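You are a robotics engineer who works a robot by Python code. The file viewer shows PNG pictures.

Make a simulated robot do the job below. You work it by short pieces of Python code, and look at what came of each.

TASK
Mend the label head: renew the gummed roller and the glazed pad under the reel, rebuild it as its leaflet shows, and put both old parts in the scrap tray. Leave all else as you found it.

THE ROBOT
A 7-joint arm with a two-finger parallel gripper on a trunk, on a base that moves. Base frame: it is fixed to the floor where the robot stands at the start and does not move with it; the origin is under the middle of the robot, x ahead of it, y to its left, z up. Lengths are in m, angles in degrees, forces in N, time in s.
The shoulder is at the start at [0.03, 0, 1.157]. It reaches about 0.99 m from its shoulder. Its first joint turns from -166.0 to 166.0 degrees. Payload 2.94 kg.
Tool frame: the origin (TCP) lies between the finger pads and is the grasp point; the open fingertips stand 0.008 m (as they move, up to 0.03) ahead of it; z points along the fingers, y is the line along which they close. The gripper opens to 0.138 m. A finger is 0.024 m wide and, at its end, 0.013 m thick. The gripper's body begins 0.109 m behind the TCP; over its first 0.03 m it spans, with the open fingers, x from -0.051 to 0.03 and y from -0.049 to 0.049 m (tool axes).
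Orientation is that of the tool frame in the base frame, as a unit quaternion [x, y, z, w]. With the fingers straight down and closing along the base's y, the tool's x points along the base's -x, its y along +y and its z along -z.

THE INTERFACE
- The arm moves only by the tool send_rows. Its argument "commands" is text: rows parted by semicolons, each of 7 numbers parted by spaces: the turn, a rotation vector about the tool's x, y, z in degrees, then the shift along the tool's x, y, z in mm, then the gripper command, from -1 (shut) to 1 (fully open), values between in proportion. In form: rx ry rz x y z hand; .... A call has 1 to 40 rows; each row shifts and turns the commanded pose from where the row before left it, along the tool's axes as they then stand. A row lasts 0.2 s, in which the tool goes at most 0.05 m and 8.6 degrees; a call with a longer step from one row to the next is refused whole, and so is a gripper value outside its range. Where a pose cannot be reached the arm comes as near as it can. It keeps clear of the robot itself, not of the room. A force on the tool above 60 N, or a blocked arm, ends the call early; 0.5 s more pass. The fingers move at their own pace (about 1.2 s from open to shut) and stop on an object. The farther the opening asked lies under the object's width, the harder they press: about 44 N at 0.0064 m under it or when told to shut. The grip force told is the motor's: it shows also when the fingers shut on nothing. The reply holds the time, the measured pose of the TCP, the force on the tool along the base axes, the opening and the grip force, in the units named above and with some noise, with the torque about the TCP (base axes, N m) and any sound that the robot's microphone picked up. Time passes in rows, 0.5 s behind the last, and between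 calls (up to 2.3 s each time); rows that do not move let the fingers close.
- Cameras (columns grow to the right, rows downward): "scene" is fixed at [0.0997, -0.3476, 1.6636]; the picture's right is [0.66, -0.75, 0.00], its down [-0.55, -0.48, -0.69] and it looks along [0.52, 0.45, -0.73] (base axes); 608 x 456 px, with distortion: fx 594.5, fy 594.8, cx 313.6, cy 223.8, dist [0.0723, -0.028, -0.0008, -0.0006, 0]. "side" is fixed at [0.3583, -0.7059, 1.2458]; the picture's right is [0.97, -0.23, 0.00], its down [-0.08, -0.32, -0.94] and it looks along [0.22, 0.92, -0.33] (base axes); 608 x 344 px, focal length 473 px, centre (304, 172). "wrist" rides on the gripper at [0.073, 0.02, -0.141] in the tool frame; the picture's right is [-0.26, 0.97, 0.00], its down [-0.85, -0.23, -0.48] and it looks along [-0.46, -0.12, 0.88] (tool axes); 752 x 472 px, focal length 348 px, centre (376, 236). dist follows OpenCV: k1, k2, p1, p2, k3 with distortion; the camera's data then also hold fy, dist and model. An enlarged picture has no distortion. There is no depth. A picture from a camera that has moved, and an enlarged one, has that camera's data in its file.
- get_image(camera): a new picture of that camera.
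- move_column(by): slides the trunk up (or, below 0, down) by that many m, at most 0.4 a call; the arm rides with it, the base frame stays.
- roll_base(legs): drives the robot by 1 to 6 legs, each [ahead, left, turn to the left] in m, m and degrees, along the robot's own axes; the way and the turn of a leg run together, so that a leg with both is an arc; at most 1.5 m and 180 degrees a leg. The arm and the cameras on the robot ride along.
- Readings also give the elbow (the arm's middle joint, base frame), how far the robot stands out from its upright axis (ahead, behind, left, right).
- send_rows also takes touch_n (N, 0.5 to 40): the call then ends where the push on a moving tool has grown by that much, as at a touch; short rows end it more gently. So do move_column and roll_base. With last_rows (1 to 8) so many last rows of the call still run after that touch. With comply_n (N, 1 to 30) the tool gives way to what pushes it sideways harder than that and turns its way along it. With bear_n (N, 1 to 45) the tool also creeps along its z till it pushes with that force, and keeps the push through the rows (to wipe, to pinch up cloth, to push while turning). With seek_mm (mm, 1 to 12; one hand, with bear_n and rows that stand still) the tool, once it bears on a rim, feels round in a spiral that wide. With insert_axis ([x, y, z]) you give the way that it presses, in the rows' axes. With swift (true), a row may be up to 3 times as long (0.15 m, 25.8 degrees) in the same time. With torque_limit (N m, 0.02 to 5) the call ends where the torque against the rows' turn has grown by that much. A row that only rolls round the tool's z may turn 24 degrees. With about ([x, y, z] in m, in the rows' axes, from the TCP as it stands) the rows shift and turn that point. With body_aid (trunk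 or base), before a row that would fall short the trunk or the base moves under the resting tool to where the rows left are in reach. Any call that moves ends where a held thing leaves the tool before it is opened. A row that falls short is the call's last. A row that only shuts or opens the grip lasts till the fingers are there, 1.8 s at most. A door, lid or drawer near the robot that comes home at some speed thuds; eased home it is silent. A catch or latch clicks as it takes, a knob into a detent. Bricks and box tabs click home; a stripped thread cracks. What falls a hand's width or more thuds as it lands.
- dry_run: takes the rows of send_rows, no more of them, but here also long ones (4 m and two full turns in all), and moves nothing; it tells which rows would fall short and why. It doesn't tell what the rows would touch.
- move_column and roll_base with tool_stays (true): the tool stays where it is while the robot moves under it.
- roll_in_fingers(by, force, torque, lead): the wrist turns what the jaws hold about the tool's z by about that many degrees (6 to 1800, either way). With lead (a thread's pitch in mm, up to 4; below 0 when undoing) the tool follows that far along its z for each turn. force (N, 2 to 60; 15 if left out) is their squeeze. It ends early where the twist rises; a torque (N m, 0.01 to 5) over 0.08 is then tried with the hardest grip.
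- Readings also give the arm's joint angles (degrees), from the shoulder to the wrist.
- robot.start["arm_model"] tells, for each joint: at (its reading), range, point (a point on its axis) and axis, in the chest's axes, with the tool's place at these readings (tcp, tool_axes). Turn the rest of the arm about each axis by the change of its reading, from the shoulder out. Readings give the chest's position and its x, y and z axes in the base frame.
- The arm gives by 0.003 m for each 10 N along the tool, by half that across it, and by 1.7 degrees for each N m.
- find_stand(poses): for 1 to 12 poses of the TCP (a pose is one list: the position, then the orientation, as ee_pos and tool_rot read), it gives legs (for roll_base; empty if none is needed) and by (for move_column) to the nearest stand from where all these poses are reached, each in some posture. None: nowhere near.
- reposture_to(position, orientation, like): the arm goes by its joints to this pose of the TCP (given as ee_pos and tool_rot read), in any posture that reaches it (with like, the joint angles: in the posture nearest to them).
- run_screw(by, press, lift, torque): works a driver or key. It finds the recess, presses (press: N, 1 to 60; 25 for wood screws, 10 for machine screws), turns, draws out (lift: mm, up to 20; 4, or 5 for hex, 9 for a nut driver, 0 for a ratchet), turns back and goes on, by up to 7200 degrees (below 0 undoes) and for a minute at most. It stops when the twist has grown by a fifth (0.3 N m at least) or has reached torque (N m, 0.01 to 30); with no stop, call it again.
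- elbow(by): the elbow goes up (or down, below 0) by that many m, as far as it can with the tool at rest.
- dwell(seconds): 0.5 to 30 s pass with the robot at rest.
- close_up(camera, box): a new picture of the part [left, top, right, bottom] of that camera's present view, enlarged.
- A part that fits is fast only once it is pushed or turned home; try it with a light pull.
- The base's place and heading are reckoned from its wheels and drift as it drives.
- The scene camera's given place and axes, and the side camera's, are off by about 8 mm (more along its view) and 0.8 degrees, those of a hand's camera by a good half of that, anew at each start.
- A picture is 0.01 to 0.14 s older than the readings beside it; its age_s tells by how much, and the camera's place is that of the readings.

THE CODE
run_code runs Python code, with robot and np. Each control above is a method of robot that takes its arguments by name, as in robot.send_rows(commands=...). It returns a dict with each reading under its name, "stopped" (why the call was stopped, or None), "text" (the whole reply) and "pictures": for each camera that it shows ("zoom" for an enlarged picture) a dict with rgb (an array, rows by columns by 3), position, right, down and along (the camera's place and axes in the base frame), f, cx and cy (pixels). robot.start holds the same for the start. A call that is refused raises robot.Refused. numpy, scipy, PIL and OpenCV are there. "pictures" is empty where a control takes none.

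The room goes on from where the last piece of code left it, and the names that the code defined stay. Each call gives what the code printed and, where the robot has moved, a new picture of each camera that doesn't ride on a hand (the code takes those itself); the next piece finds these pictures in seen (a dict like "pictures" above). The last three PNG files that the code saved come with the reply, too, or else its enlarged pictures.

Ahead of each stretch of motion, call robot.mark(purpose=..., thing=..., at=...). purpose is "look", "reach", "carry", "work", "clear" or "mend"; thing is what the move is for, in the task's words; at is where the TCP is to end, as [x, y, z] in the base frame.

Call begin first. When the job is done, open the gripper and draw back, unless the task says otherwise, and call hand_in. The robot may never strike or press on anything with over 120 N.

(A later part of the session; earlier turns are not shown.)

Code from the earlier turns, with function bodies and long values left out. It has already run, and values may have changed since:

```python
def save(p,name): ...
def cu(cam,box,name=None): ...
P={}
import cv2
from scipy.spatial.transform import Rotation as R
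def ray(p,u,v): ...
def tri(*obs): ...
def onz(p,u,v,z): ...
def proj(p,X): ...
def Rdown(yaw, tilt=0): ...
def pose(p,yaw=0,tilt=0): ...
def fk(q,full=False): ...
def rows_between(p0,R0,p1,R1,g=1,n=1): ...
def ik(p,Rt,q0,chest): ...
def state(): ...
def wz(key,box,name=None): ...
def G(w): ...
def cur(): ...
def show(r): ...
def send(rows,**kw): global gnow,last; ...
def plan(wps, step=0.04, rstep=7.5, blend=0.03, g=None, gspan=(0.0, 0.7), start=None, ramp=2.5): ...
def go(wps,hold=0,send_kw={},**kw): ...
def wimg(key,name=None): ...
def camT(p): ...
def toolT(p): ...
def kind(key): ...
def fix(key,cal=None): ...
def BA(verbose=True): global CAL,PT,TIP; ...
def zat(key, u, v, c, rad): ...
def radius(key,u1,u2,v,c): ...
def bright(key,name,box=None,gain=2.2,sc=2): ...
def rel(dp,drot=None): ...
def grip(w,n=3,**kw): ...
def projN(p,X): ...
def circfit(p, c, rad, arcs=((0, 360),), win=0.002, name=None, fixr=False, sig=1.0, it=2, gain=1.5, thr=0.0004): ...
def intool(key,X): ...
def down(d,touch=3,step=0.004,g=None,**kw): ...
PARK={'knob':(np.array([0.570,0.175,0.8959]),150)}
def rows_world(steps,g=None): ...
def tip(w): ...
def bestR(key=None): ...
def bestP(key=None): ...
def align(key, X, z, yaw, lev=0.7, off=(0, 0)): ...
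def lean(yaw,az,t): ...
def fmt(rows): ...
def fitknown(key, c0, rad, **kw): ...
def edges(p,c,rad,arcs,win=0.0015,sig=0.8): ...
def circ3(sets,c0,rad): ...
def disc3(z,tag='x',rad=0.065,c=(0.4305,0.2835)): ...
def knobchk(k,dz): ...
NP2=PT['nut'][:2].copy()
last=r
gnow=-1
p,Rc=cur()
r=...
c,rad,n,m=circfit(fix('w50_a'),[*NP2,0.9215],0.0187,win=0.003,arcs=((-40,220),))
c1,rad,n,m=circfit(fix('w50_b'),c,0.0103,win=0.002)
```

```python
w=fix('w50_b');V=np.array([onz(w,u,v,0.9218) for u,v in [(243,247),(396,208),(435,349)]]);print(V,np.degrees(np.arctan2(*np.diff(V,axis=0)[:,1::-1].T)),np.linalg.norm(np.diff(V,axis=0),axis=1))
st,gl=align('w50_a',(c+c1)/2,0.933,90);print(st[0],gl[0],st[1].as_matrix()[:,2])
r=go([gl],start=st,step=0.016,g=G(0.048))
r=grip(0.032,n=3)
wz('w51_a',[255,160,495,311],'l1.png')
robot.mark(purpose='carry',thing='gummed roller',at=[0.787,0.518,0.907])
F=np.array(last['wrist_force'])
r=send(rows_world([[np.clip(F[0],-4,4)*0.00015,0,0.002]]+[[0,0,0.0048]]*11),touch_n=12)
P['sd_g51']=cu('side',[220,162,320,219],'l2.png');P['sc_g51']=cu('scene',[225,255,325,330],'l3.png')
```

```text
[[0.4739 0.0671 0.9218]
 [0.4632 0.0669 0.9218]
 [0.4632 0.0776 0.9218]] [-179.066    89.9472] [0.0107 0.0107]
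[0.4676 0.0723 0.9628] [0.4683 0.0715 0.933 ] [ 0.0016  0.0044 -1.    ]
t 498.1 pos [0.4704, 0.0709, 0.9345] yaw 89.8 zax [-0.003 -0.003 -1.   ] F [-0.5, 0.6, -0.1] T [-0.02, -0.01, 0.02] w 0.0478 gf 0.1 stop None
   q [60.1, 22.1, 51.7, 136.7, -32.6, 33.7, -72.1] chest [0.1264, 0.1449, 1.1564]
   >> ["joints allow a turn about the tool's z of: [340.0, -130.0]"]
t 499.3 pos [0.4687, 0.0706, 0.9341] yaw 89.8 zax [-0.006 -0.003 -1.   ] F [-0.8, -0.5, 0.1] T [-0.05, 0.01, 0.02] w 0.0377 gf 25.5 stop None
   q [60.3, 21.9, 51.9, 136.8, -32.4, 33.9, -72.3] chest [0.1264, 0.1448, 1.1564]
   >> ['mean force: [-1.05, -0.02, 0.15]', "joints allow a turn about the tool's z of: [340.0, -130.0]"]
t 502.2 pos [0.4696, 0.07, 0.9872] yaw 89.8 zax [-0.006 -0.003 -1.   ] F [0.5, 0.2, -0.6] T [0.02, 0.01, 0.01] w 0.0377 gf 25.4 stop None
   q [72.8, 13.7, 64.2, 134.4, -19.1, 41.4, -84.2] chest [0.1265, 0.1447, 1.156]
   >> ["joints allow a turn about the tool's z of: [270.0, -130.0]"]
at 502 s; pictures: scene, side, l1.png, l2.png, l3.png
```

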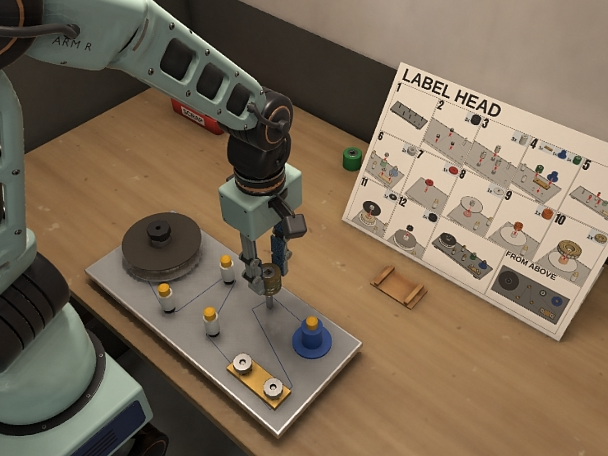

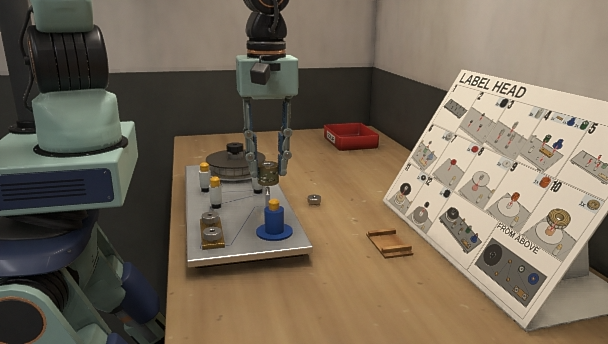

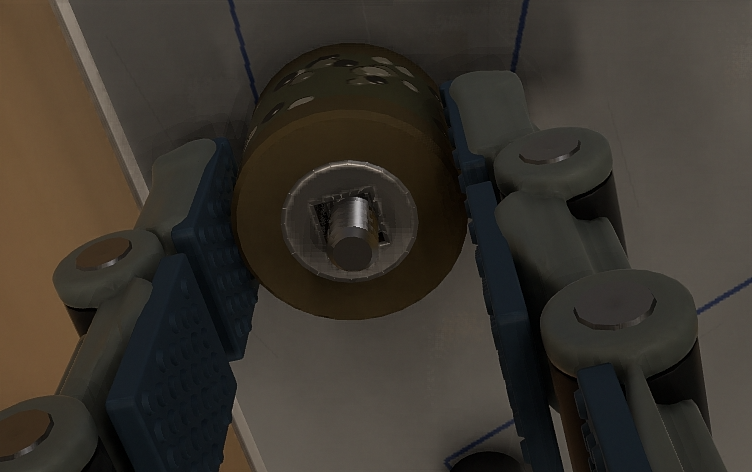

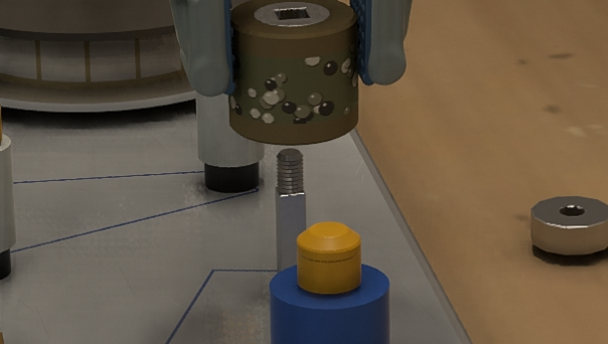

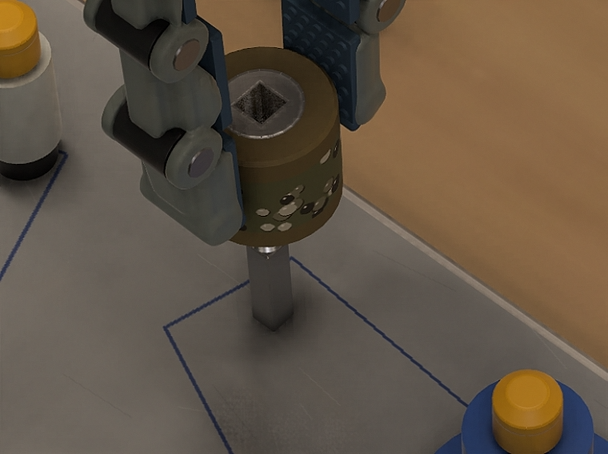

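```python
print('pad in tray',onz(fix('sc_tray3'),252,277,0.868))
Rg=lean(90,31,10);zd=Rg.as_matrix()[:,2]
bot=np.array([0.794,0.523,0.862+0.019*np.sin(np.radians(10))])
tcp=bot-zd*0.0445;print(tcp)
p,Rc=cur()
wps=[((p[0]+0.01,p[1]+0.005,1.015),Rc),((tcp[0],tcp[1],1.0),Rg),(tcp+[0,0,0.010],None)]
rows=plan(wps,blend=[0.025,0.04]);print(len(rows))
dr=robot.dry_run(commands=fmt(rows+[[0,0,0,*(Rg.inv().apply([0,0,-14])),gnow]]))['text'];print(dr)
if 'every row is in reach' in dr:
    r=send(rows)
    wz('w52_a',[150,60,630,361],'l1.png');P['sc_tray4']=cu('scene',[160,60,270,140],'l2.png');P['sd_tray4']=cu('side',[300,100,400,157],'l3.png')
```

```text
pad in tray [0.7717 0.5686 0.868 ]
[0.7874 0.519  0.9091]
19
every row is in reach
t 506.5 pos [0.7871, 0.5189, 0.921] yaw 89.5 zax [ 0.152  0.096 -0.984] F [0.0, -0.3, -1.0] T [-0.03, -0.03, -0.01] w 0.0377 gf 26.0 stop None
   q [-16.8, 70.4, 40.2, 43.6, -41.4, 65.2, -44.7] chest [0.1265, 0.1448, 1.1559]
   >> ["joints allow a turn about the tool's z of: [230.0, -130.0]"]
at 506 s; pictures: scene, side, l1.png, l2.png, l3.png
```

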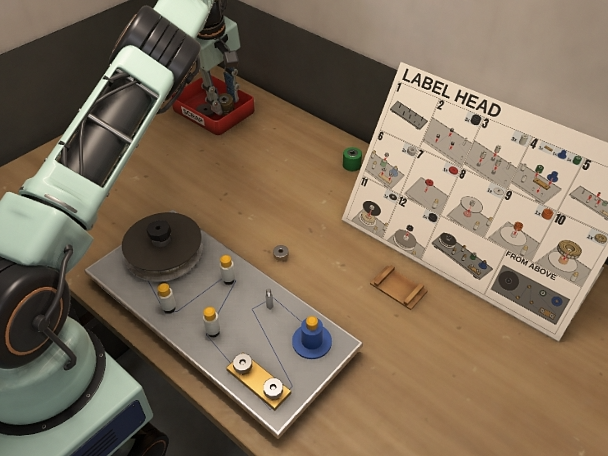

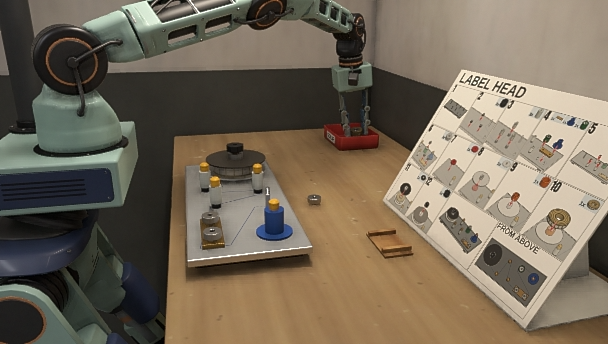

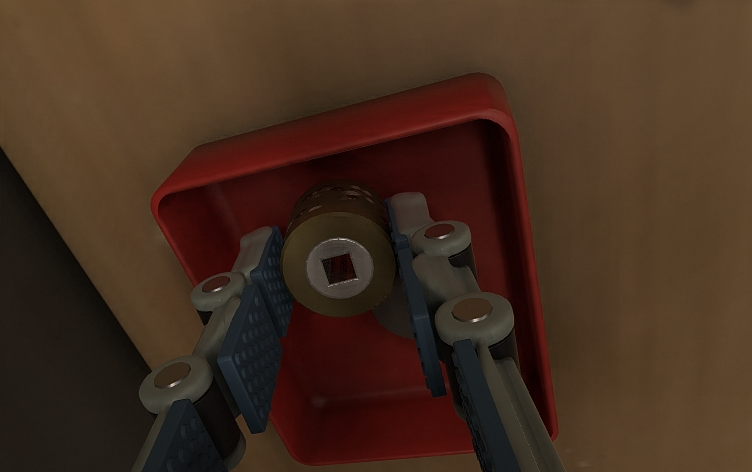

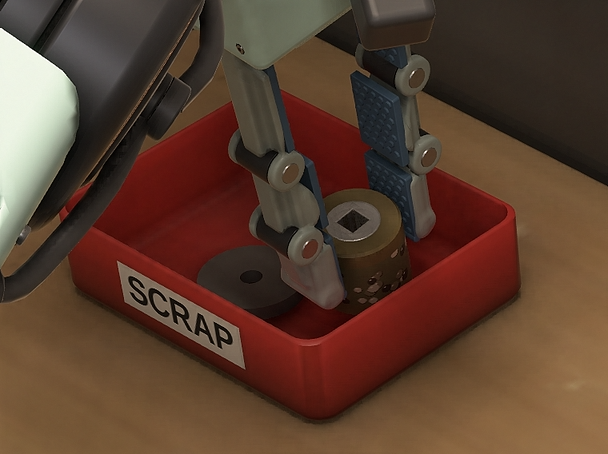

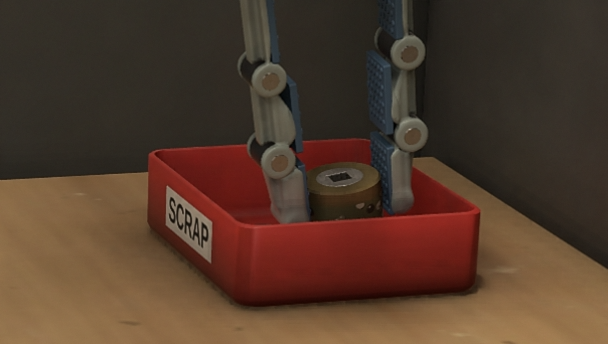

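```python
def shift(a,b,box):
    A=np.asarray(P[a]['rgb']).astype(np.float32).mean(2);B=np.asarray(P[b]['rgb']).astype(np.float32).mean(2)
    x0,y0,x1,y1=box;res=cv2.matchTemplate(B[y0-10:y1+10,x0-10:x1+10],A[y0:y1,x0:x1],cv2.TM_CCOEFF_NORMED)
    _,mx,_,loc=cv2.minMaxLoc(res);return loc[0]-10,loc[1]-10,round(mx,3)
for b in ['sc_tray2','sc_tray3','sc_tray4']:
    print(b,shift('sc_tray',b,(125,290,250,375)),shift('sc_tray',b,(480,185,540,300)),shift('sc_tray',b,(540,120,595,200)),{k:P[b][k] for k in ('f','cx','cy')})
print(shift('sd_tray2','sd_tray4',(140,180,260,310)),shift('sd_tray2','sd_tray4',(420,195,500,300)),shift('sd_tray2','sd_tray4',(20,160,120,200)))
w=fix('w52_a')
print([onz(w,u,v,0.896).round(4) for u,v in [(162,200),(300,160),(490,118)]])
```

```text
sc_tray2 (0, 0, 0.966) (0, 0, 0.998) (0, 0, 0.999) {'f': 3307.8, 'cx': 848.9, 'cy': 911.0}
sc_tray3 (-1, 1, 0.968) (-2, 0, 0.43) (0, -10, 0.606) {'f': 3307.8, 'cx': 848.9, 'cy': 911.0}
sc_tray4 (-1, 1, 0.956) (-1, 0, 0.966) (0, 0, 0.999) {'f': 3307.8, 'cx': 848.9, 'cy': 911.0}
(-1, 0, 0.956) (-1, 0, 0.949) (0, 0, 0.998)
[array([0.8444, 0.4918, 0.896 ]), array([0.7939, 0.488 , 0.896 ]), array([0.7366, 0.4873, 0.896 ])]
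at 506 s; pictures: none, as the robot has not moved
```

```python
r=down(0.016,touch=2.5)
robot.mark(purpose='clear',thing='gummed roller',at=[0.78,0.515,0.98])
r=grip(0.049,n=2)
P['sc_l']=cu('scene',[330,50,480,240]);P['sd_l']=cu('side',[370,55,560,215])
P['sc_green2']=cu('scene',[310,125,410,200])
w=fix('sc_green2');zg=0.8925
cg,rad,n,m=circfit(w,onz(w,258,166,zg),0.0103,win=0.002);print(cg,rad,n,m)
V=np.array([onz(w,u,v,zg) for u,v in [(237,160),(265,154),(277,172),(250,179)]]);print(V,np.degrees(np.arctan2(*(V-V.mean(0))[:,1::-1].T))%90)
bright('sc_green2','l1.png',[190,120,330,230],gain=1.8,sc=5);save(P['sc_l'],'l2.png');save(P['sd_l'],'l3.png')
```

```text
t 507.9 pos [0.7879, 0.5198, 0.9112] yaw 89.5 zax [ 0.152  0.096 -0.984] F [0.4, 0.5, 1.3] T [-0.01, -0.01, 0.01] w 0.0377 gf 26.0 stop stopped in row 4: the force on the tool changed by as much as was asked; the commanded pose now lies on the row's line, as far along as the tool got
   q [-16.3, 71.8, 42.0, 43.4, -43.7, 65.0, -44.1] chest [0.1264, 0.1447, 1.1562]
   >> ["joints allow a turn about the tool's z of: [230.0, -130.0]", "stopped in row 4: the force on the tool changed by as much as was asked; the commanded pose now lies on the row's line, as far along as the tool got"]
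t 508.7 pos [0.7879, 0.5197, 0.9111] yaw 89.5 zax [ 0.152  0.096 -0.984] F [0.9, 0.1, -0.2] T [0.0, -0.03, 0.0] w 0.0485 gf 0.1 stop None
   q [-16.3, 71.8, 42.0, 43.5, -43.7, 65.0, -44.1] chest [0.1265, 0.1448, 1.1562]
   >> ['mean force: [-0.09, -0.06, 0.12]', "joints allow a turn about the tool's z of: [230.0, -130.0]"]
[0.8479 0.2088 0.8925] 0.010931380408058551 119 120
[[0.846  0.2164 0.8925]
 [0.8545 0.2114 0.8925]
 [0.8499 0.2026 0.8925]
 [0.8412 0.2071 0.8925]] [15.2692 16.9527 16.3861 19.0525]
at 509 s; pictures: scene, side, l1.png, l2.png, l3.png
```

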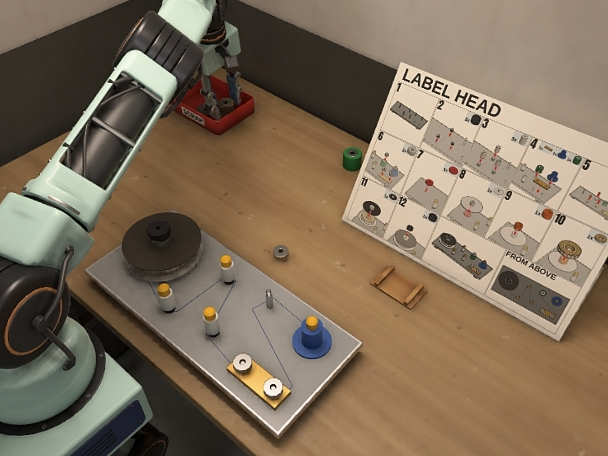

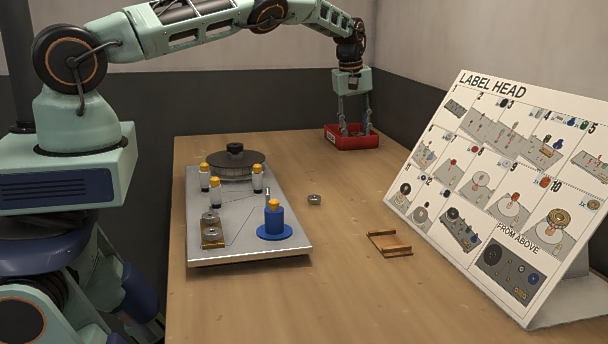

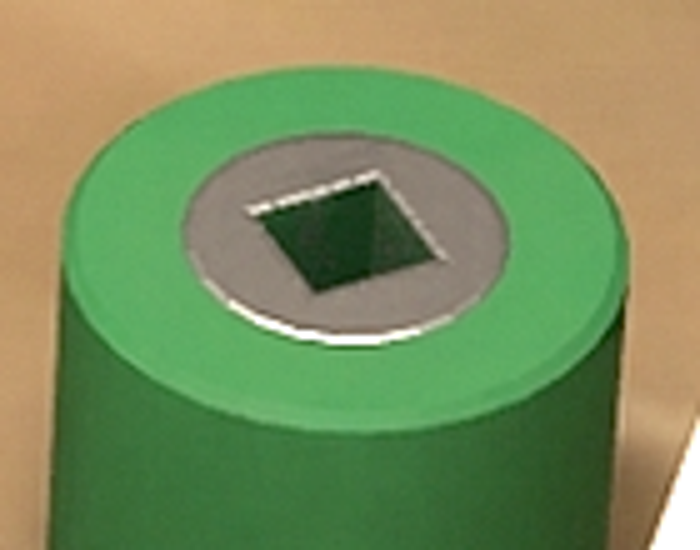

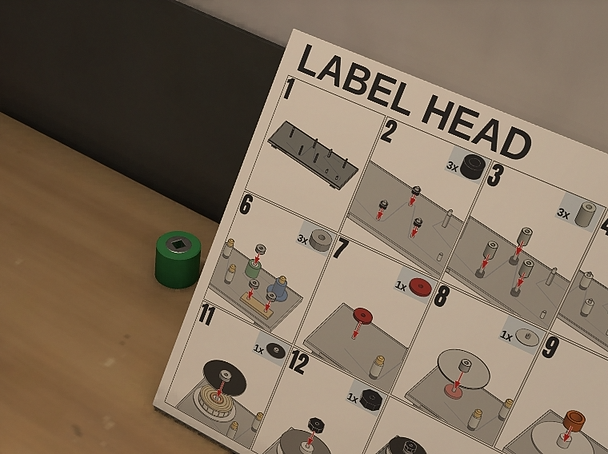

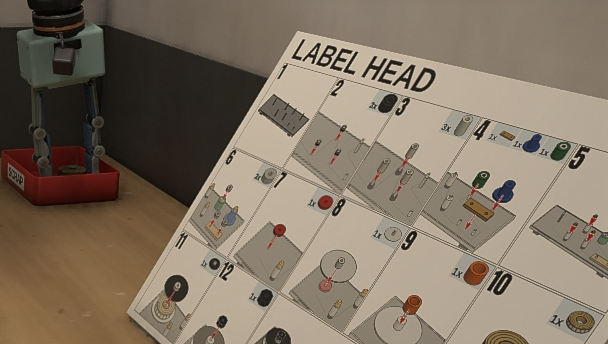

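```python
LT=tri((fix('sc_l'),293,29),(fix('sd_l'),298,31));LB=tri((fix('sc_l'),153,408),(fix('sd_l'),127,314));print(LT,LB)
LT,LB=LT[0],LB[0]
GP=cg[:2].copy()
def leafdist(X):
    u=LT-LB;v=np.array([0.046,-0.999,0])*0.41
    s=np.clip((X-LB)@u/(u@u),0,1);t=np.clip((X-LB)@v/(v@v),0,1);return np.linalg.norm(X-(LB+s*u+t*v))
for z,t in [(0.904,0),(0.935,0),(0.98,0),(0.904,5),(0.98,5)]:
    Rg=lean(-10,5,t)
    q,e=ik(np.array([*GP,z]),Rg,np.array([10,70,42,40,-42,70,20.]),np.array(last['chest position']))
    tt,M,pp=fk(q,True);pp=[x+last['chest position'] for x in pp];tt=tt+last['chest position']
    fore=min(leafdist(pp[3]+(pp[5]-pp[3])*s) for s in np.linspace(0,1,20));hand=min(leafdist(pp[5]+(tt-pp[5])*s) for s in np.linspace(0,1,20))
    print(z,t,q,e,'forearm',round(fore,3),'hand',round(hand,3))
p,Rc=cur()
wps=[((p[0]-0.008,p[1]-0.005,0.985),Rc),((GP[0]-0.01,GP[1]+0.02,0.97),lean(-8,5,1)),((*GP,0.936),Rdown(-10))]
rows=plan(wps,blend=[0.03,0.03],g=G(0.056));print(len(rows))
print(robot.dry_run(commands=fmt(rows+[[0,0,0,0,0,32,gnow]]))['text'])
```

```text
(array([0.8637, 0.131 , 1.1216]), [0.0009, 0.0009]) (array([0.7116, 0.1223, 0.8618]), [0.0008, 0.0008])
0.904 0 [  7.  74.  41.  37. -40.  77.  27.] 0.0 forearm 0.095 hand 0.074
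0.935 0 [  6.  72.  41.  36. -40.  80.  27.] 0.0 forearm 0.12 hand 0.081
0.98 0 [  5.  70.  42.  32. -39.  85.  26.] 0.0 forearm 0.156 hand 0.083
0.904 5 [ 11.  69.  40.  51. -41.  66.  32.] 0.0 forearm 0.094 hand 0.073
0.98 5 [ 10.  64.  42.  48. -39.  74.  30.] 0.0 forearm 0.154 hand 0.084
19
every row is in reach
at 509 s; pictures: scene, side
```

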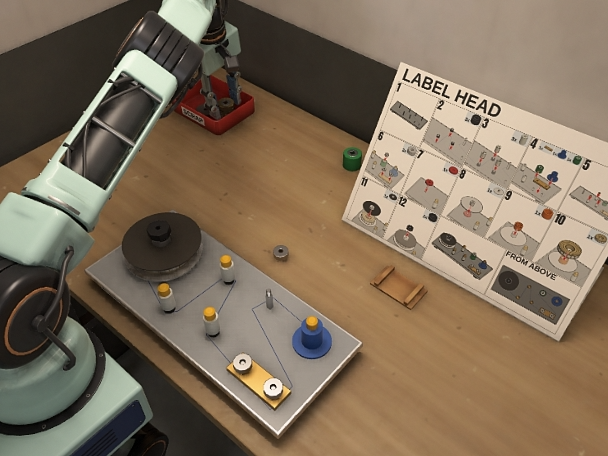

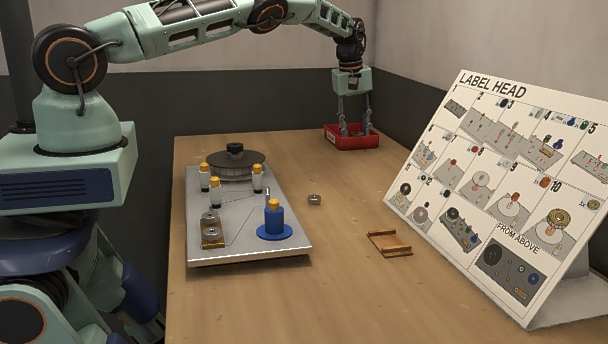

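```python
robot.mark(purpose='reach',thing='new roller',at=[*GP,0.904])
p,Rc=cur()
wps=[((p[0]-0.008,p[1]-0.005,0.985),Rc),((GP[0]-0.008,GP[1]+0.03,0.972),lean(1,5,1)),((*GP,0.94),Rdown(0))]
rows=plan(wps,blend=[0.03,0.025],g=G(0.056),gspan=(0.3,0.8));rows+=[[0,0,0,0,0,0,rows[-1][6]]]
dr=robot.dry_run(commands=fmt(rows))['text'];print(dr)
if 'every row is in reach' in dr:
    r=send(rows)
    wz('w53_a',[255,130,495,281],'l1.png');wimg('w53','l2.png');P['sc_g53']=cu('scene',[280,0,480,200],'l3.png')
    c,rad,n,m=circfit(fix('w53_a'),[*GP,0.8925],0.0105,win=0.004);print(c,rad,n,m,intool('w53_a',c)*1000)
```

```text
every row is in reach
t 512.7 pos [0.8468, 0.2084, 0.9422] yaw -0.0 zax [ 0.004 -0.002 -1.   ] F [-0.7, 0.0, -0.2] T [-0.02, 0.0, -0.02] w 0.0559 gf 0.1 stop None
   q [3.6, 68.7, 28.2, 37.4, -26.9, 77.7, 13.7] chest [0.1274, 0.1433, 1.1534]
   >> ["joints allow a turn about the tool's z of: [170.0, -190.0]"]
[0.8494 0.2098 0.8925] 0.010570596174183614 112 120 [-2.6935  1.1104 50.1325]
at 513 s; pictures: scene, side, l1.png, l2.png, l3.png
```

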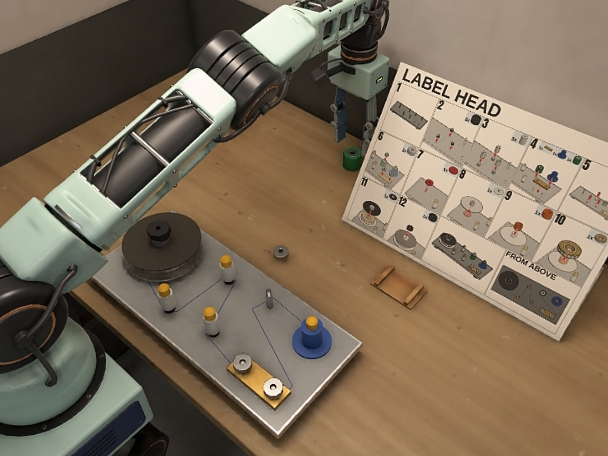

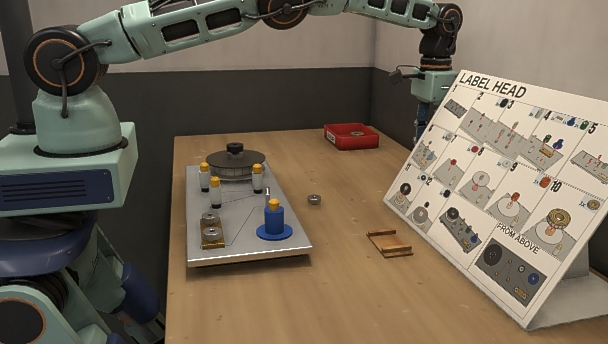

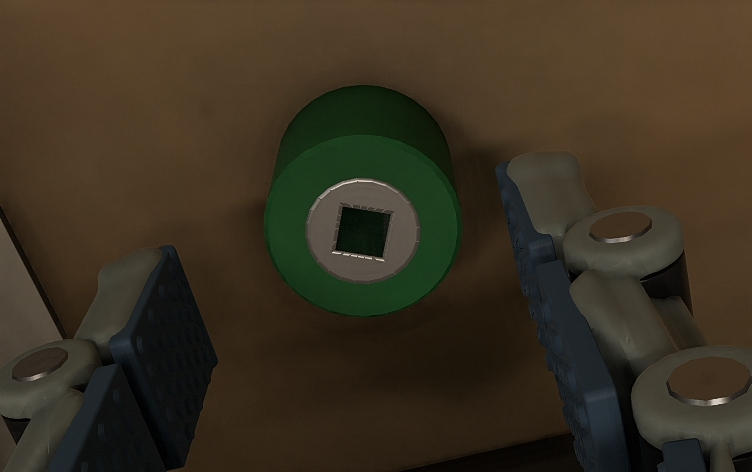

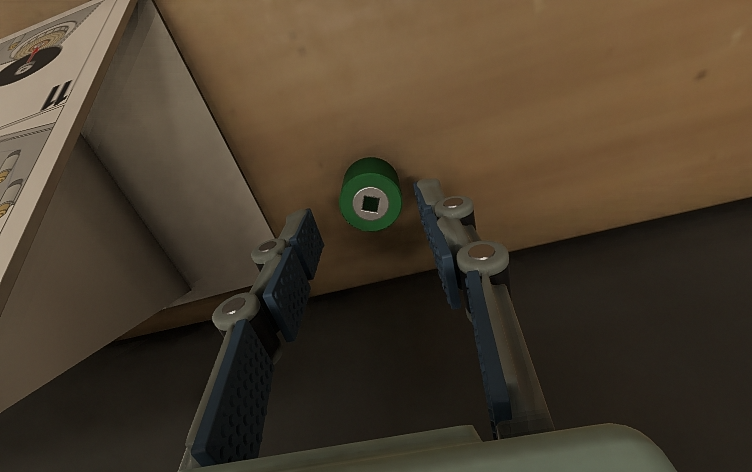

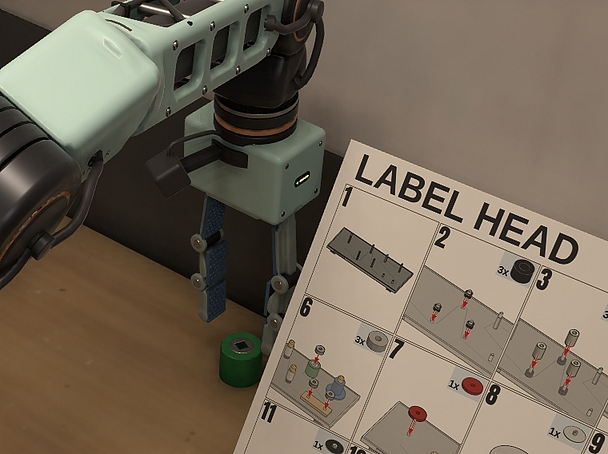

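```python
co,rad,n,m=circfit(fix('w53_a'),c,0.019,win=0.002,arcs=((-110,110),),name='l1.png');print(co,rad,n,m,intool('w53_a',co)*1000)
wz('w53_b',[335,175,410,222],'l2.png')
print(tri((fix('w53_a'),*proj(fix('w53_a'),c)),(fix('sc_green2'),*proj(fix('sc_green2'),cg))))
w=fix('w53_a');V=np.array([onz(w,u,v,0.8925) for u,v in [(340,202),(394,211),(387,261),(331,253)]]);print(V,np.degrees(np.arctan2(*(V-V.mean(0))[:,1::-1].T))%90, np.linalg.norm(V-V.mean(0),axis=1))
```

```text
[0.8493 0.2096 0.8925] 0.018425804787894556 67 74 [-2.6016  0.8739 50.1328]
(array([0.8497, 0.2098, 0.891 ]), [0.0003, 0.0003])
[[0.8427 0.2074 0.8925]
 [0.847  0.2168 0.8925]
 [0.8568 0.2129 0.8925]
 [0.8524 0.2029 0.8925]] [20.3293 21.7247 22.5267 20.6796] [0.0075 0.0073 0.0076 0.0076]
at 513 s; pictures: l1.png, l2.png
```

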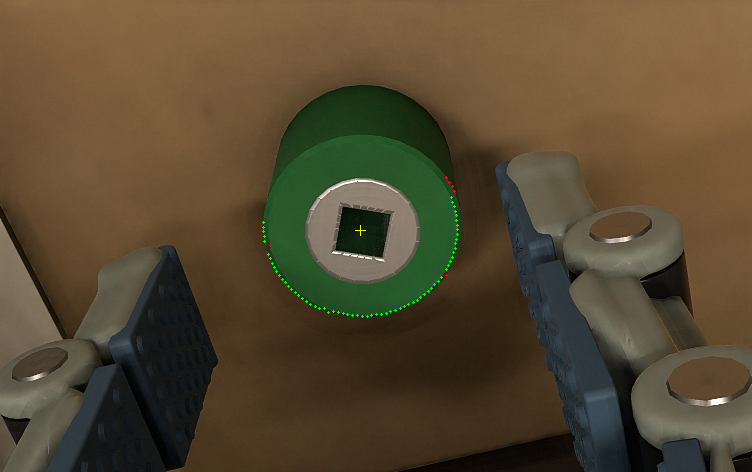

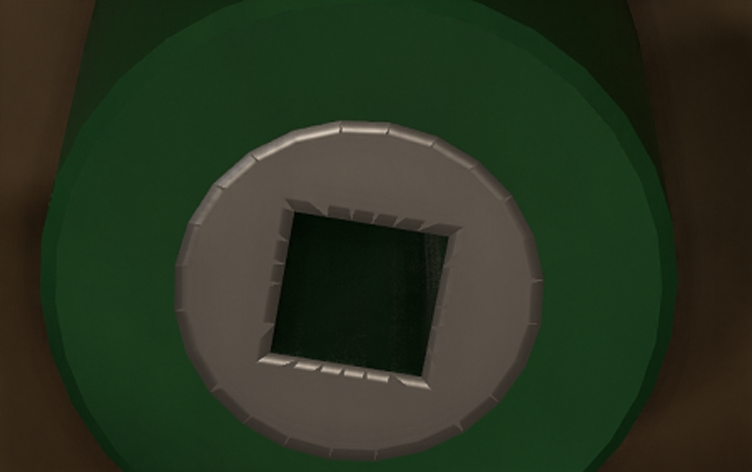

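```python
cm=(c+co)/2;cm=fix('w53_a')['position']+(cm-fix('w53_a')['position'])*1.003
st,gl=align('w53_a',cm,0.902,0);print(st[0],gl[0],st[1].as_matrix()[:,2])
r=go([gl],start=st,step=0.016,g=G(0.048))
r=grip(0.030,n=3)
wz('w54_a',[255,160,495,311],'l1.png');wz('w54_b',[328,205,403,252],'l2.png')
```

```text
[0.8467 0.2086 0.9424] [0.8497 0.2094 0.902 ] [ 0.0034 -0.0019 -1.    ]
t 514.0 pos [0.8502, 0.2089, 0.8989] yaw -0.1 zax [-0.    -0.004 -1.   ] F [-0.1, 0.1, 0.1] T [0.02, -0.05, -0.03] w 0.0486 gf 0.1 stop None
   q [2.8, 72.6, 27.2, 36.0, -27.1, 75.2, 13.7] chest [0.1274, 0.1432, 1.1534]
   >> ["joints allow a turn about the tool's z of: [170.0, -190.0]"]
t 515.2 pos [0.8504, 0.2088, 0.8992] yaw -0.1 zax [-0.    -0.004 -1.   ] F [-0.4, -0.2, 0.9] T [0.02, -0.02, 0.03] w 0.0381 gf 43.1 stop None
   q [2.8, 72.5, 27.2, 36.1, -27.1, 75.1, 13.7] chest [0.1274, 0.1433, 1.1534]
   >> ['mean force: [0.17, 0.23, 0.29]', "joints allow a turn about the tool's z of: [170.0, -190.0]"]
at 515 s; pictures: scene, side, l1.png, l2.png
```

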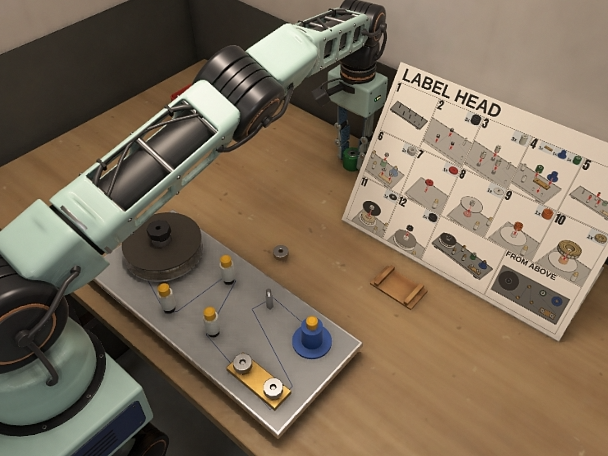

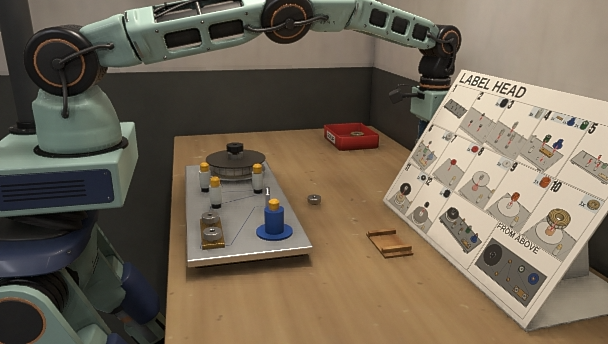

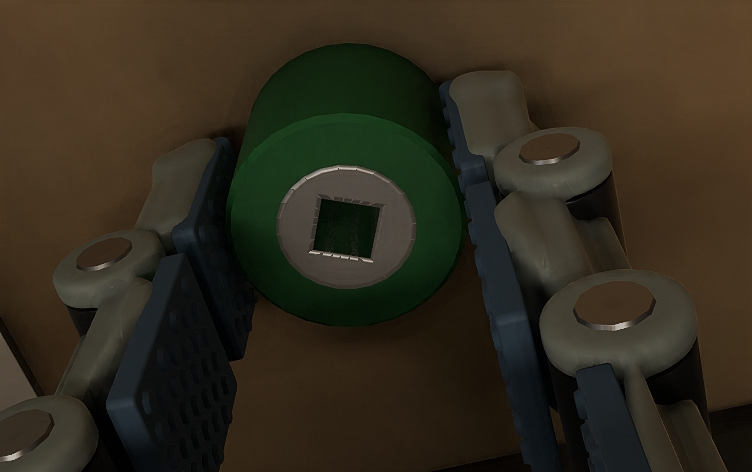

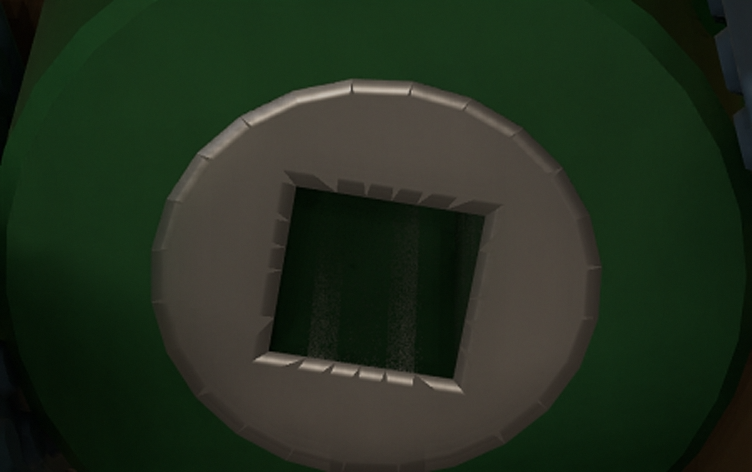

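```python
w=fix('w54_b');tt,M=toolT(P['w54_b']);print(tt)
zz=tt[2]-0.008
V=np.array([onz(w,u,v,zz) for u,v in [(284,170),(501,206),(463,393),(254,359)]])
sc_=0.0107/np.mean(np.linalg.norm(V-np.roll(V,1,0),axis=1));print(sc_)
Vt=np.array([intool('w54_b',x) for x in V]);ct=Vt.mean(0);print(ct*1000)
ang=np.degrees(np.angle(np.mean(np.exp(4j*np.arctan2(*(V-V.mean(0))[:,1::-1].T)))))/4;print('corner angle world',ang,'tool yaw',np.degrees(np.arctan2(-M[0,1],M[1,1])))
P['sc_sh']=cu('scene',[245,280,295,318]);P['sd_sh']=cu('side',[245,183,295,211])
bright('sc_sh','l1.png',gain=1.7,sc=1);bright('sd_sh','l2.png',gain=1.7,sc=1)
pl=[onz(fix('sc_roll'),*uv,0.8892) for uv in [(165,0),(606,307)]];print('plate edge',np.degrees(np.arctan2(pl[0][1]-pl[1][1],pl[0][0]-pl[1][0])))
```

```text
[0.8509 0.2093 0.9008]
1.021016946112085
[ 0.3529 -0.134   8.0016]
corner angle world 20.342527475456713 tool yaw -0.03458952310530287
plate edge 91.09821664628409
at 515 s; pictures: l1.png, l2.png
```

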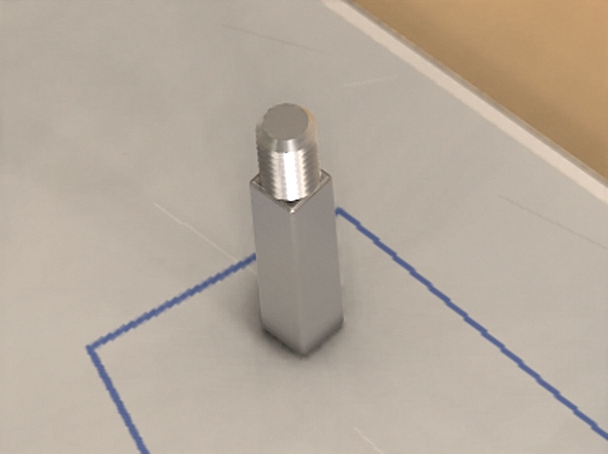

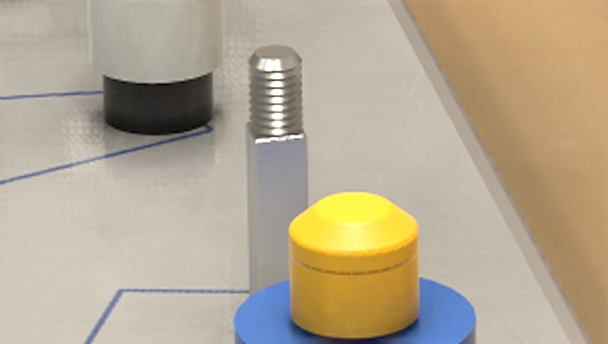

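```python
st_,e=tri((fix('sc_sh'),286,122),(fix('sd_sh'),275,52));print('stud tip',st_,e)
V=np.array([onz(fix('sc_sh'),u,v,st_[2]-0.012) for u,v in [(250,181),(292,212),(331,175)]]);print(V,np.degrees(np.arctan2(*np.diff(V,axis=0)[:,1::-1].T)),(V[0]+V[2])/2)
YW=115.4
robot.mark(purpose='carry',thing='new roller',at=[*NP2,0.93])
p,Rc=cur()
T=np.array([0.4692,0.0714])
wps=[((p[0]-0.01,p[1]+0.008,0.955),Rdown(0)),((0.68,0.21,1.0),Rdown(25)),((*T,1.002),Rdown(YW)),((*T,0.977),Rdown(YW))]
r=go(wps,blend=[0.03,0.06,0.018],hold=1,start=(bestP('w54_a'),bestR('w54_a')))
wz('w55_a',[255,160,495,311],'l1.png');P['sd_g55']=cu('side',[220,152,320,209],'l2.png');P['sc_g55']=cu('scene',[225,255,325,330],'l3.png')
```

```text
stud tip [0.4691 0.0718 0.9325] [0.0, 0.0]
[[0.4653 0.0755 0.9205]
 [0.4654 0.068  0.9205]
 [0.4729 0.0683 0.9205]] [-89.6641   2.5231] [0.4691 0.0719 0.9205]
t 519.9 pos [0.47, 0.0713, 0.9773] yaw 115.3 zax [-0.006  0.002 -1.   ] F [1.0, 0.6, -0.6] T [0.0, -0.02, 0.04] w 0.0381 gf 43.0 stop None
   q [78.3, 21.2, 72.3, 134.8, -30.2, 43.1, -99.1] chest [0.1274, 0.1433, 1.1539]
   >> ["joints allow a turn about the tool's z of: [300.0, -110.0]"]
at 520 s; pictures: scene, side, l1.png, l2.png, l3.png
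```

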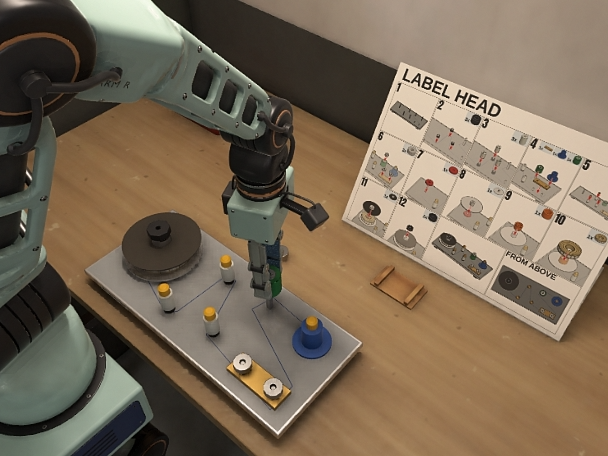

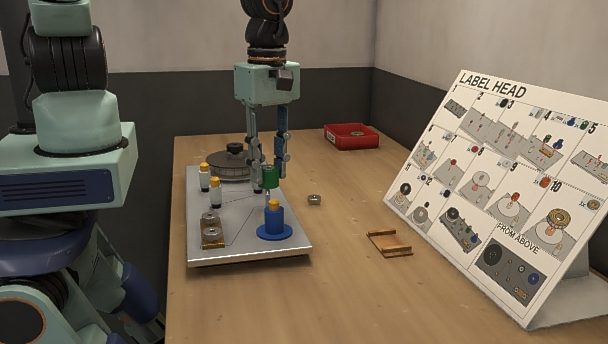

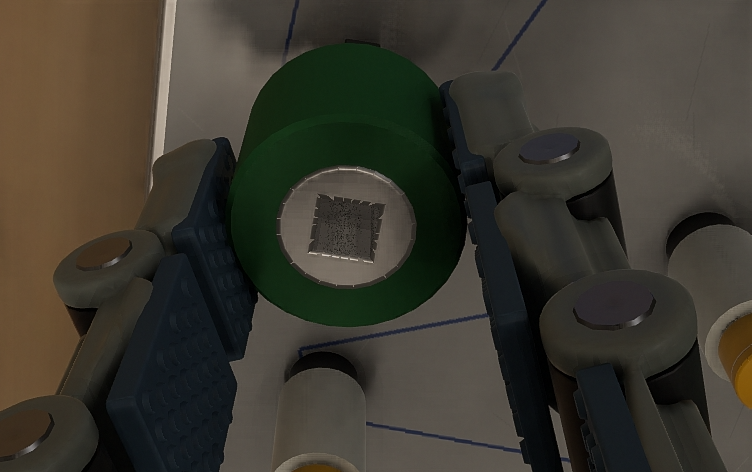

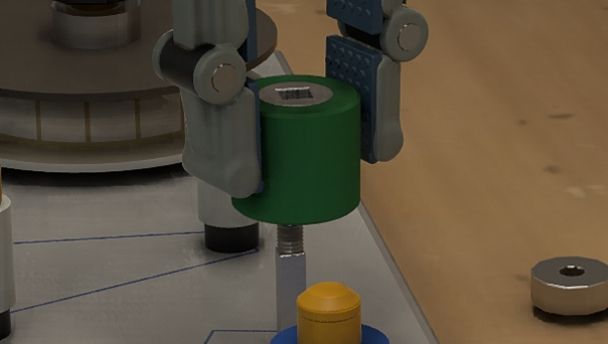

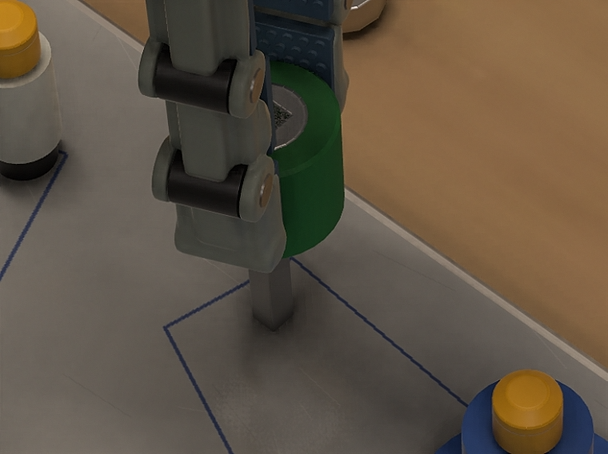

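```python
w=fix('w55_a');tt,M=toolT(P['w55_a']);print(tt,M[:,2])
E=np.array([onz(w,u,v,0.8892) for u,v in [(345.5,39),(379.5,43)]]);print(E,np.linalg.norm(E[1]-E[0]),np.degrees(np.arctan2(*(E[0]-E[1])[1::-1])))
base=E.mean(0)+[0,0.004,0];print('shaft base',base)
cb,rad,n,m=circfit(w,[tt[0],tt[1],tt[2]-0.040],0.019,arcs=((-120,-10),),fixr=True,win=0.003);print('roller bottom',cb,n,m)
ctop=tt+M@np.array([0.0002,-0.0001,0.0085]);print('top',ctop,'axis at bottom',tt+M@np.array([0.0002,-0.0001,0.040]))
c0=np.array([0.471,0.0715,0.9685])
print('fixed cams, top insert',circ3([(fix('sc_g55'),edges(fix('sc_g55'),c0,0.0108,((-110,50),),win=0.002)),(fix('sd_g55'),edges(fix('sd_g55'),c0,0.0108,((-180,180),),win=0.002))],c0,0.0108))
c0=np.array([0.471,0.0715,0.9375])
for k,arc in [('sc_g55',((-125,-50),)),('sd_g55',((-170,-20),))]:
    print(k,circfit(fix(k),c0,0.019,arcs=arc,fixr=True,win=0.003))
```

```text
[0.4682 0.0715 0.9778] [-0.0056  0.001  -1.    ]
[[0.4705 0.0677 0.8892]
 [0.4631 0.0673 0.8892]] 0.007495483875723049 3.6518563108280446
shaft base [0.4668 0.0715 0.8892]
roller bottom [0.4682 0.0709 0.9378] 34 37
top [0.4683 0.0714 0.9693] axis at bottom [0.4682 0.0714 0.9378]
fixed cams, top insert (array([0.4717, 0.0718, 0.9687, 0.0167, 0.0672, 0.0108]), 0.0001737324617023657)
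sc_g55 (array([0.4707, 0.0714, 0.9375]), 0.019, 23, 25)
sd_g55 (array([0.4709, 0.0678, 0.9375]), 0.019, 27, 43)
at 520 s; pictures: none, as the robot has not moved
```

```python
rows=rows_world([[-0.0019,0.0004,-0.002]]+[[0,0,-0.003]]*6+[[0,0,-0.0045]]*5+[[0,0,-0.002]]*5)
rv=cur()[1].inv().apply([-0.001,-0.004,0]);print((R.from_rotvec([-0.001,-0.004,0])*cur()[1]).as_matrix()[:,2])
# the turn is tiny; put the later shifts in the turned axes
Rn=R.from_rotvec([-0.001,-0.004,0])*cur()[1]
rows[0][:3]=list(np.degrees(rv))
for rw,dz in zip(rows[1:],[3]*6+[4.5]*5+[2]*5): rw[3:6]=list(Rn.inv().apply([0,0,-dz]))
r=send(rows,touch_n=5)
wz('w56_a',[255,160,495,311],'l1.png');P['sd_g56']=cu('side',[220,162,320,219],'l2.png')
```

```text
[-0.0021  0.0005 -1.    ]
t 521.1 pos [0.4668, 0.0718, 0.972] yaw 115.3 zax [ 0.004 -0.    -1.   ] F [-0.9, 0.1, -0.6] T [-0.01, 0.02, -0.01] w 0.0381 gf 43.1 stop stopped in row 4: the force on the tool changed by as much as was asked; the commanded pose now lies on the row's line, as far along as the tool got
   q [78.2, 21.0, 71.8, 135.8, -30.9, 41.4, -98.6] chest [0.1275, 0.1432, 1.1538]
   >> ["joints allow a turn about the tool's z of: [300.0, -110.0]", "stopped in row 4: the force on the tool changed by as much as was asked; the commanded pose now lies on the row's line, as far along as the tool got"]
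at 521 s; pictures: scene, side, l1.png, l2.png
```

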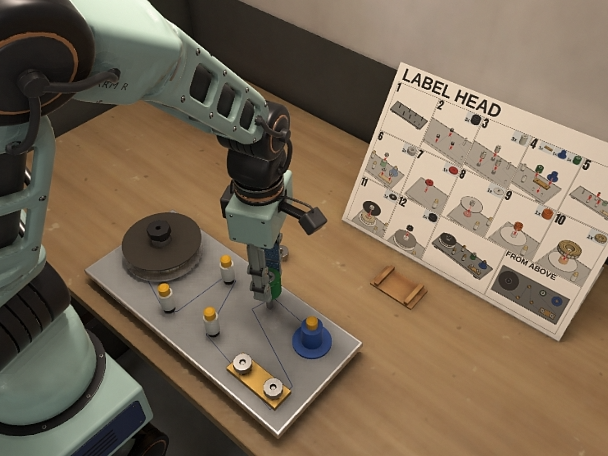

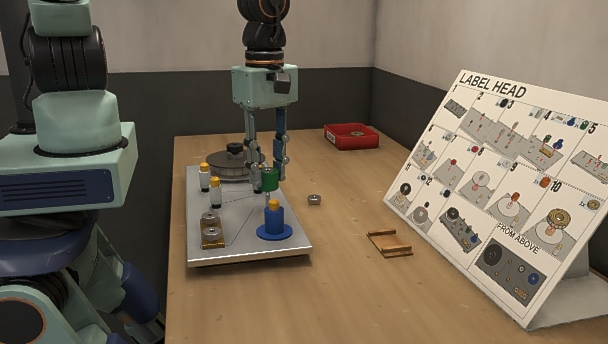

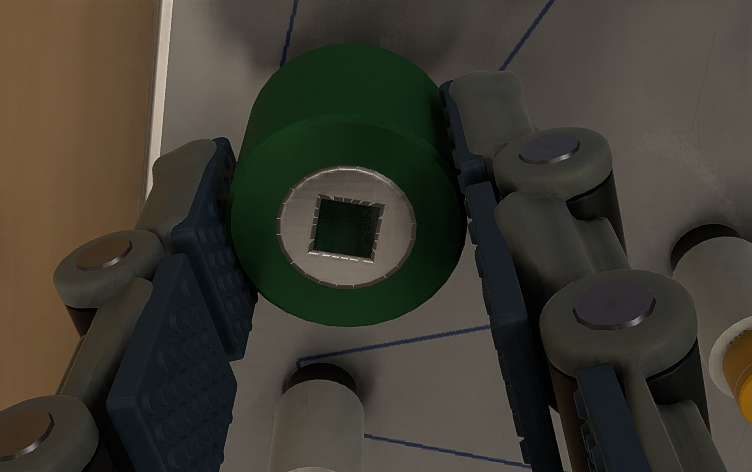

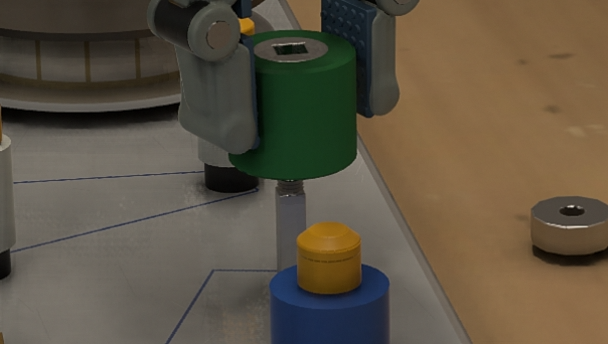

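```python
P['sc_g56']=cu('scene',[225,255,325,330])
print(circfit(fix('sc_g56'),[0.4698,0.0715,0.9325],0.019,arcs=((-125,-50),),fixr=True,win=0.003))
r=send([[0,0,0,0,0,0,gnow]]*5,bear_n=7,seek_mm=2)
wz('w57_a',[255,160,495,311],'l1.png');P['sd_g57']=cu('side',[220,162,320,219],'l2.png')
```

```text
(array([0.4696, 0.0713, 0.9325]), 0.019, 24, 25)
t 538.8 pos [0.4677, 0.0727, 0.9302] yaw 114.9 zax [-0.003 -0.008 -1.   ] F [-1.0, -3.6, -0.2] T [-0.03, 0.0, 0.04] w 0.0381 gf 42.9 stop stopped in row 5: it sank and bears again, or is held from two sides; the commanded pose is now the measured one
   q [65.7, 25.5, 58.9, 137.1, -39.8, 36.0, -90.1] chest [0.1273, 0.1431, 1.1537]
   >> ['mean force: [-1.07, 0.95, 4.66]', "joints allow a turn about the tool's z of: [360.0, -110.0]", 'the tool went since the first touch: [0.0002, 0.0012, 0.0002]', 'stopped in row 5: it sank and bears again, or is held from two sides; the commanded pose is now the measured one']
at 539 s; pictures: scene, side, l1.png, l2.png
```

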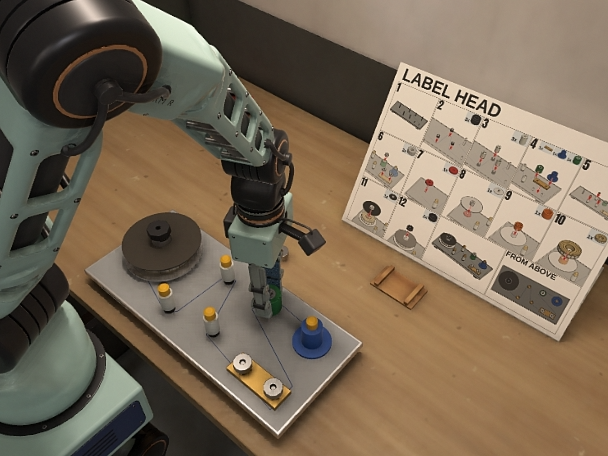

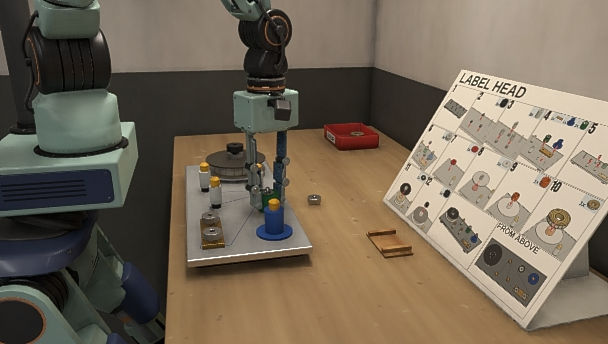

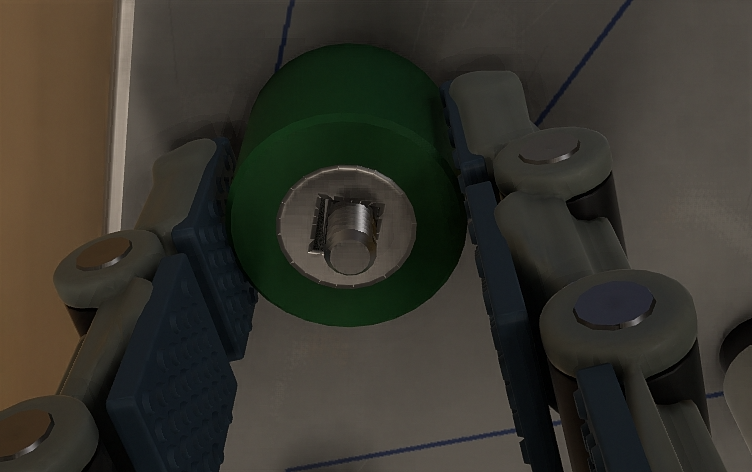

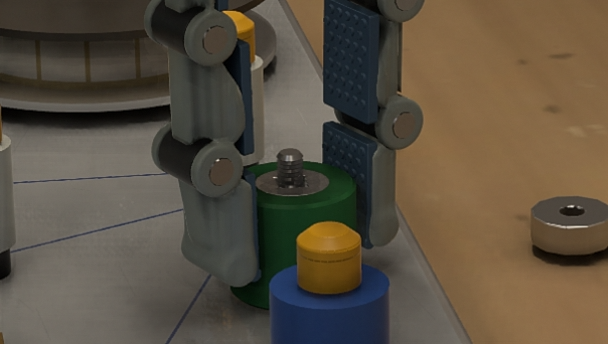

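```python
robot.mark(purpose='clear',thing='new roller',at=[*NP2,0.98])
r=grip(0.054,n=2)
UP=np.array([0.576,0.150])
robot.mark(purpose='reach',thing='roller nut',at=[*UP,0.8915])
p,Rc=cur()
r=go([((p[0],p[1],0.998),Rdown(115)),((*UP,0.995),Rdown(133)),((*UP,0.916),Rdown(135))],blend=[0.02,0.035],g=G(0.046),gspan=(0.35,0.85),hold=1)
wz('w58_a',[255,140,495,291],'l1.png');P['sd_g58']=cu('side',[220,172,320,229],'l2.png');P['sc_g58']=cu('scene',[225,265,325,340],'l3.png')
c,rad,n,m=circfit(fix('w58_a'),[*UP,0.8735],0.0133,win=0.003,arcs=((20,250),));print(c,rad,n,m,intool('w58_a',c)*1000)
```

```text
t 539.8 pos [0.4691, 0.0737, 0.9313] yaw 114.9 zax [-0.004 -0.007 -1.   ] F [-0.7, 0.1, 0.3] T [-0.01, -0.02, -0.02] w 0.0542 gf 0.0 stop None
   q [65.5, 25.6, 58.9, 137.0, -39.8, 36.0, -90.1] chest [0.1274, 0.1433, 1.1539]
   >> ['mean force: [-0.32, -0.74, -0.24]', "joints allow a turn about the tool's z of: [360.0, -110.0]"]
t 542.2 pos [0.576, 0.1497, 0.9151] yaw 135.1 zax [ 0.003  0.003 -1.   ] F [0.1, -0.7, 0.0] T [0.01, 0.02, 0.01] w 0.0454 gf 0.1 stop None
   q [43.8, 40.6, 54.6, 119.3, -48.2, 45.3, -93.8] chest [0.1282, 0.145, 1.1561]
   >> ["joints allow a turn about the tool's z of: [360.0, -90.0]"]
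[0.5763 0.1506 0.8735] 0.012871624926308074 68 77 [-0.6703 -0.161  42.294 ]
at 542 s; pictures: scene, side, l1.png, l2.png, l3.png
```

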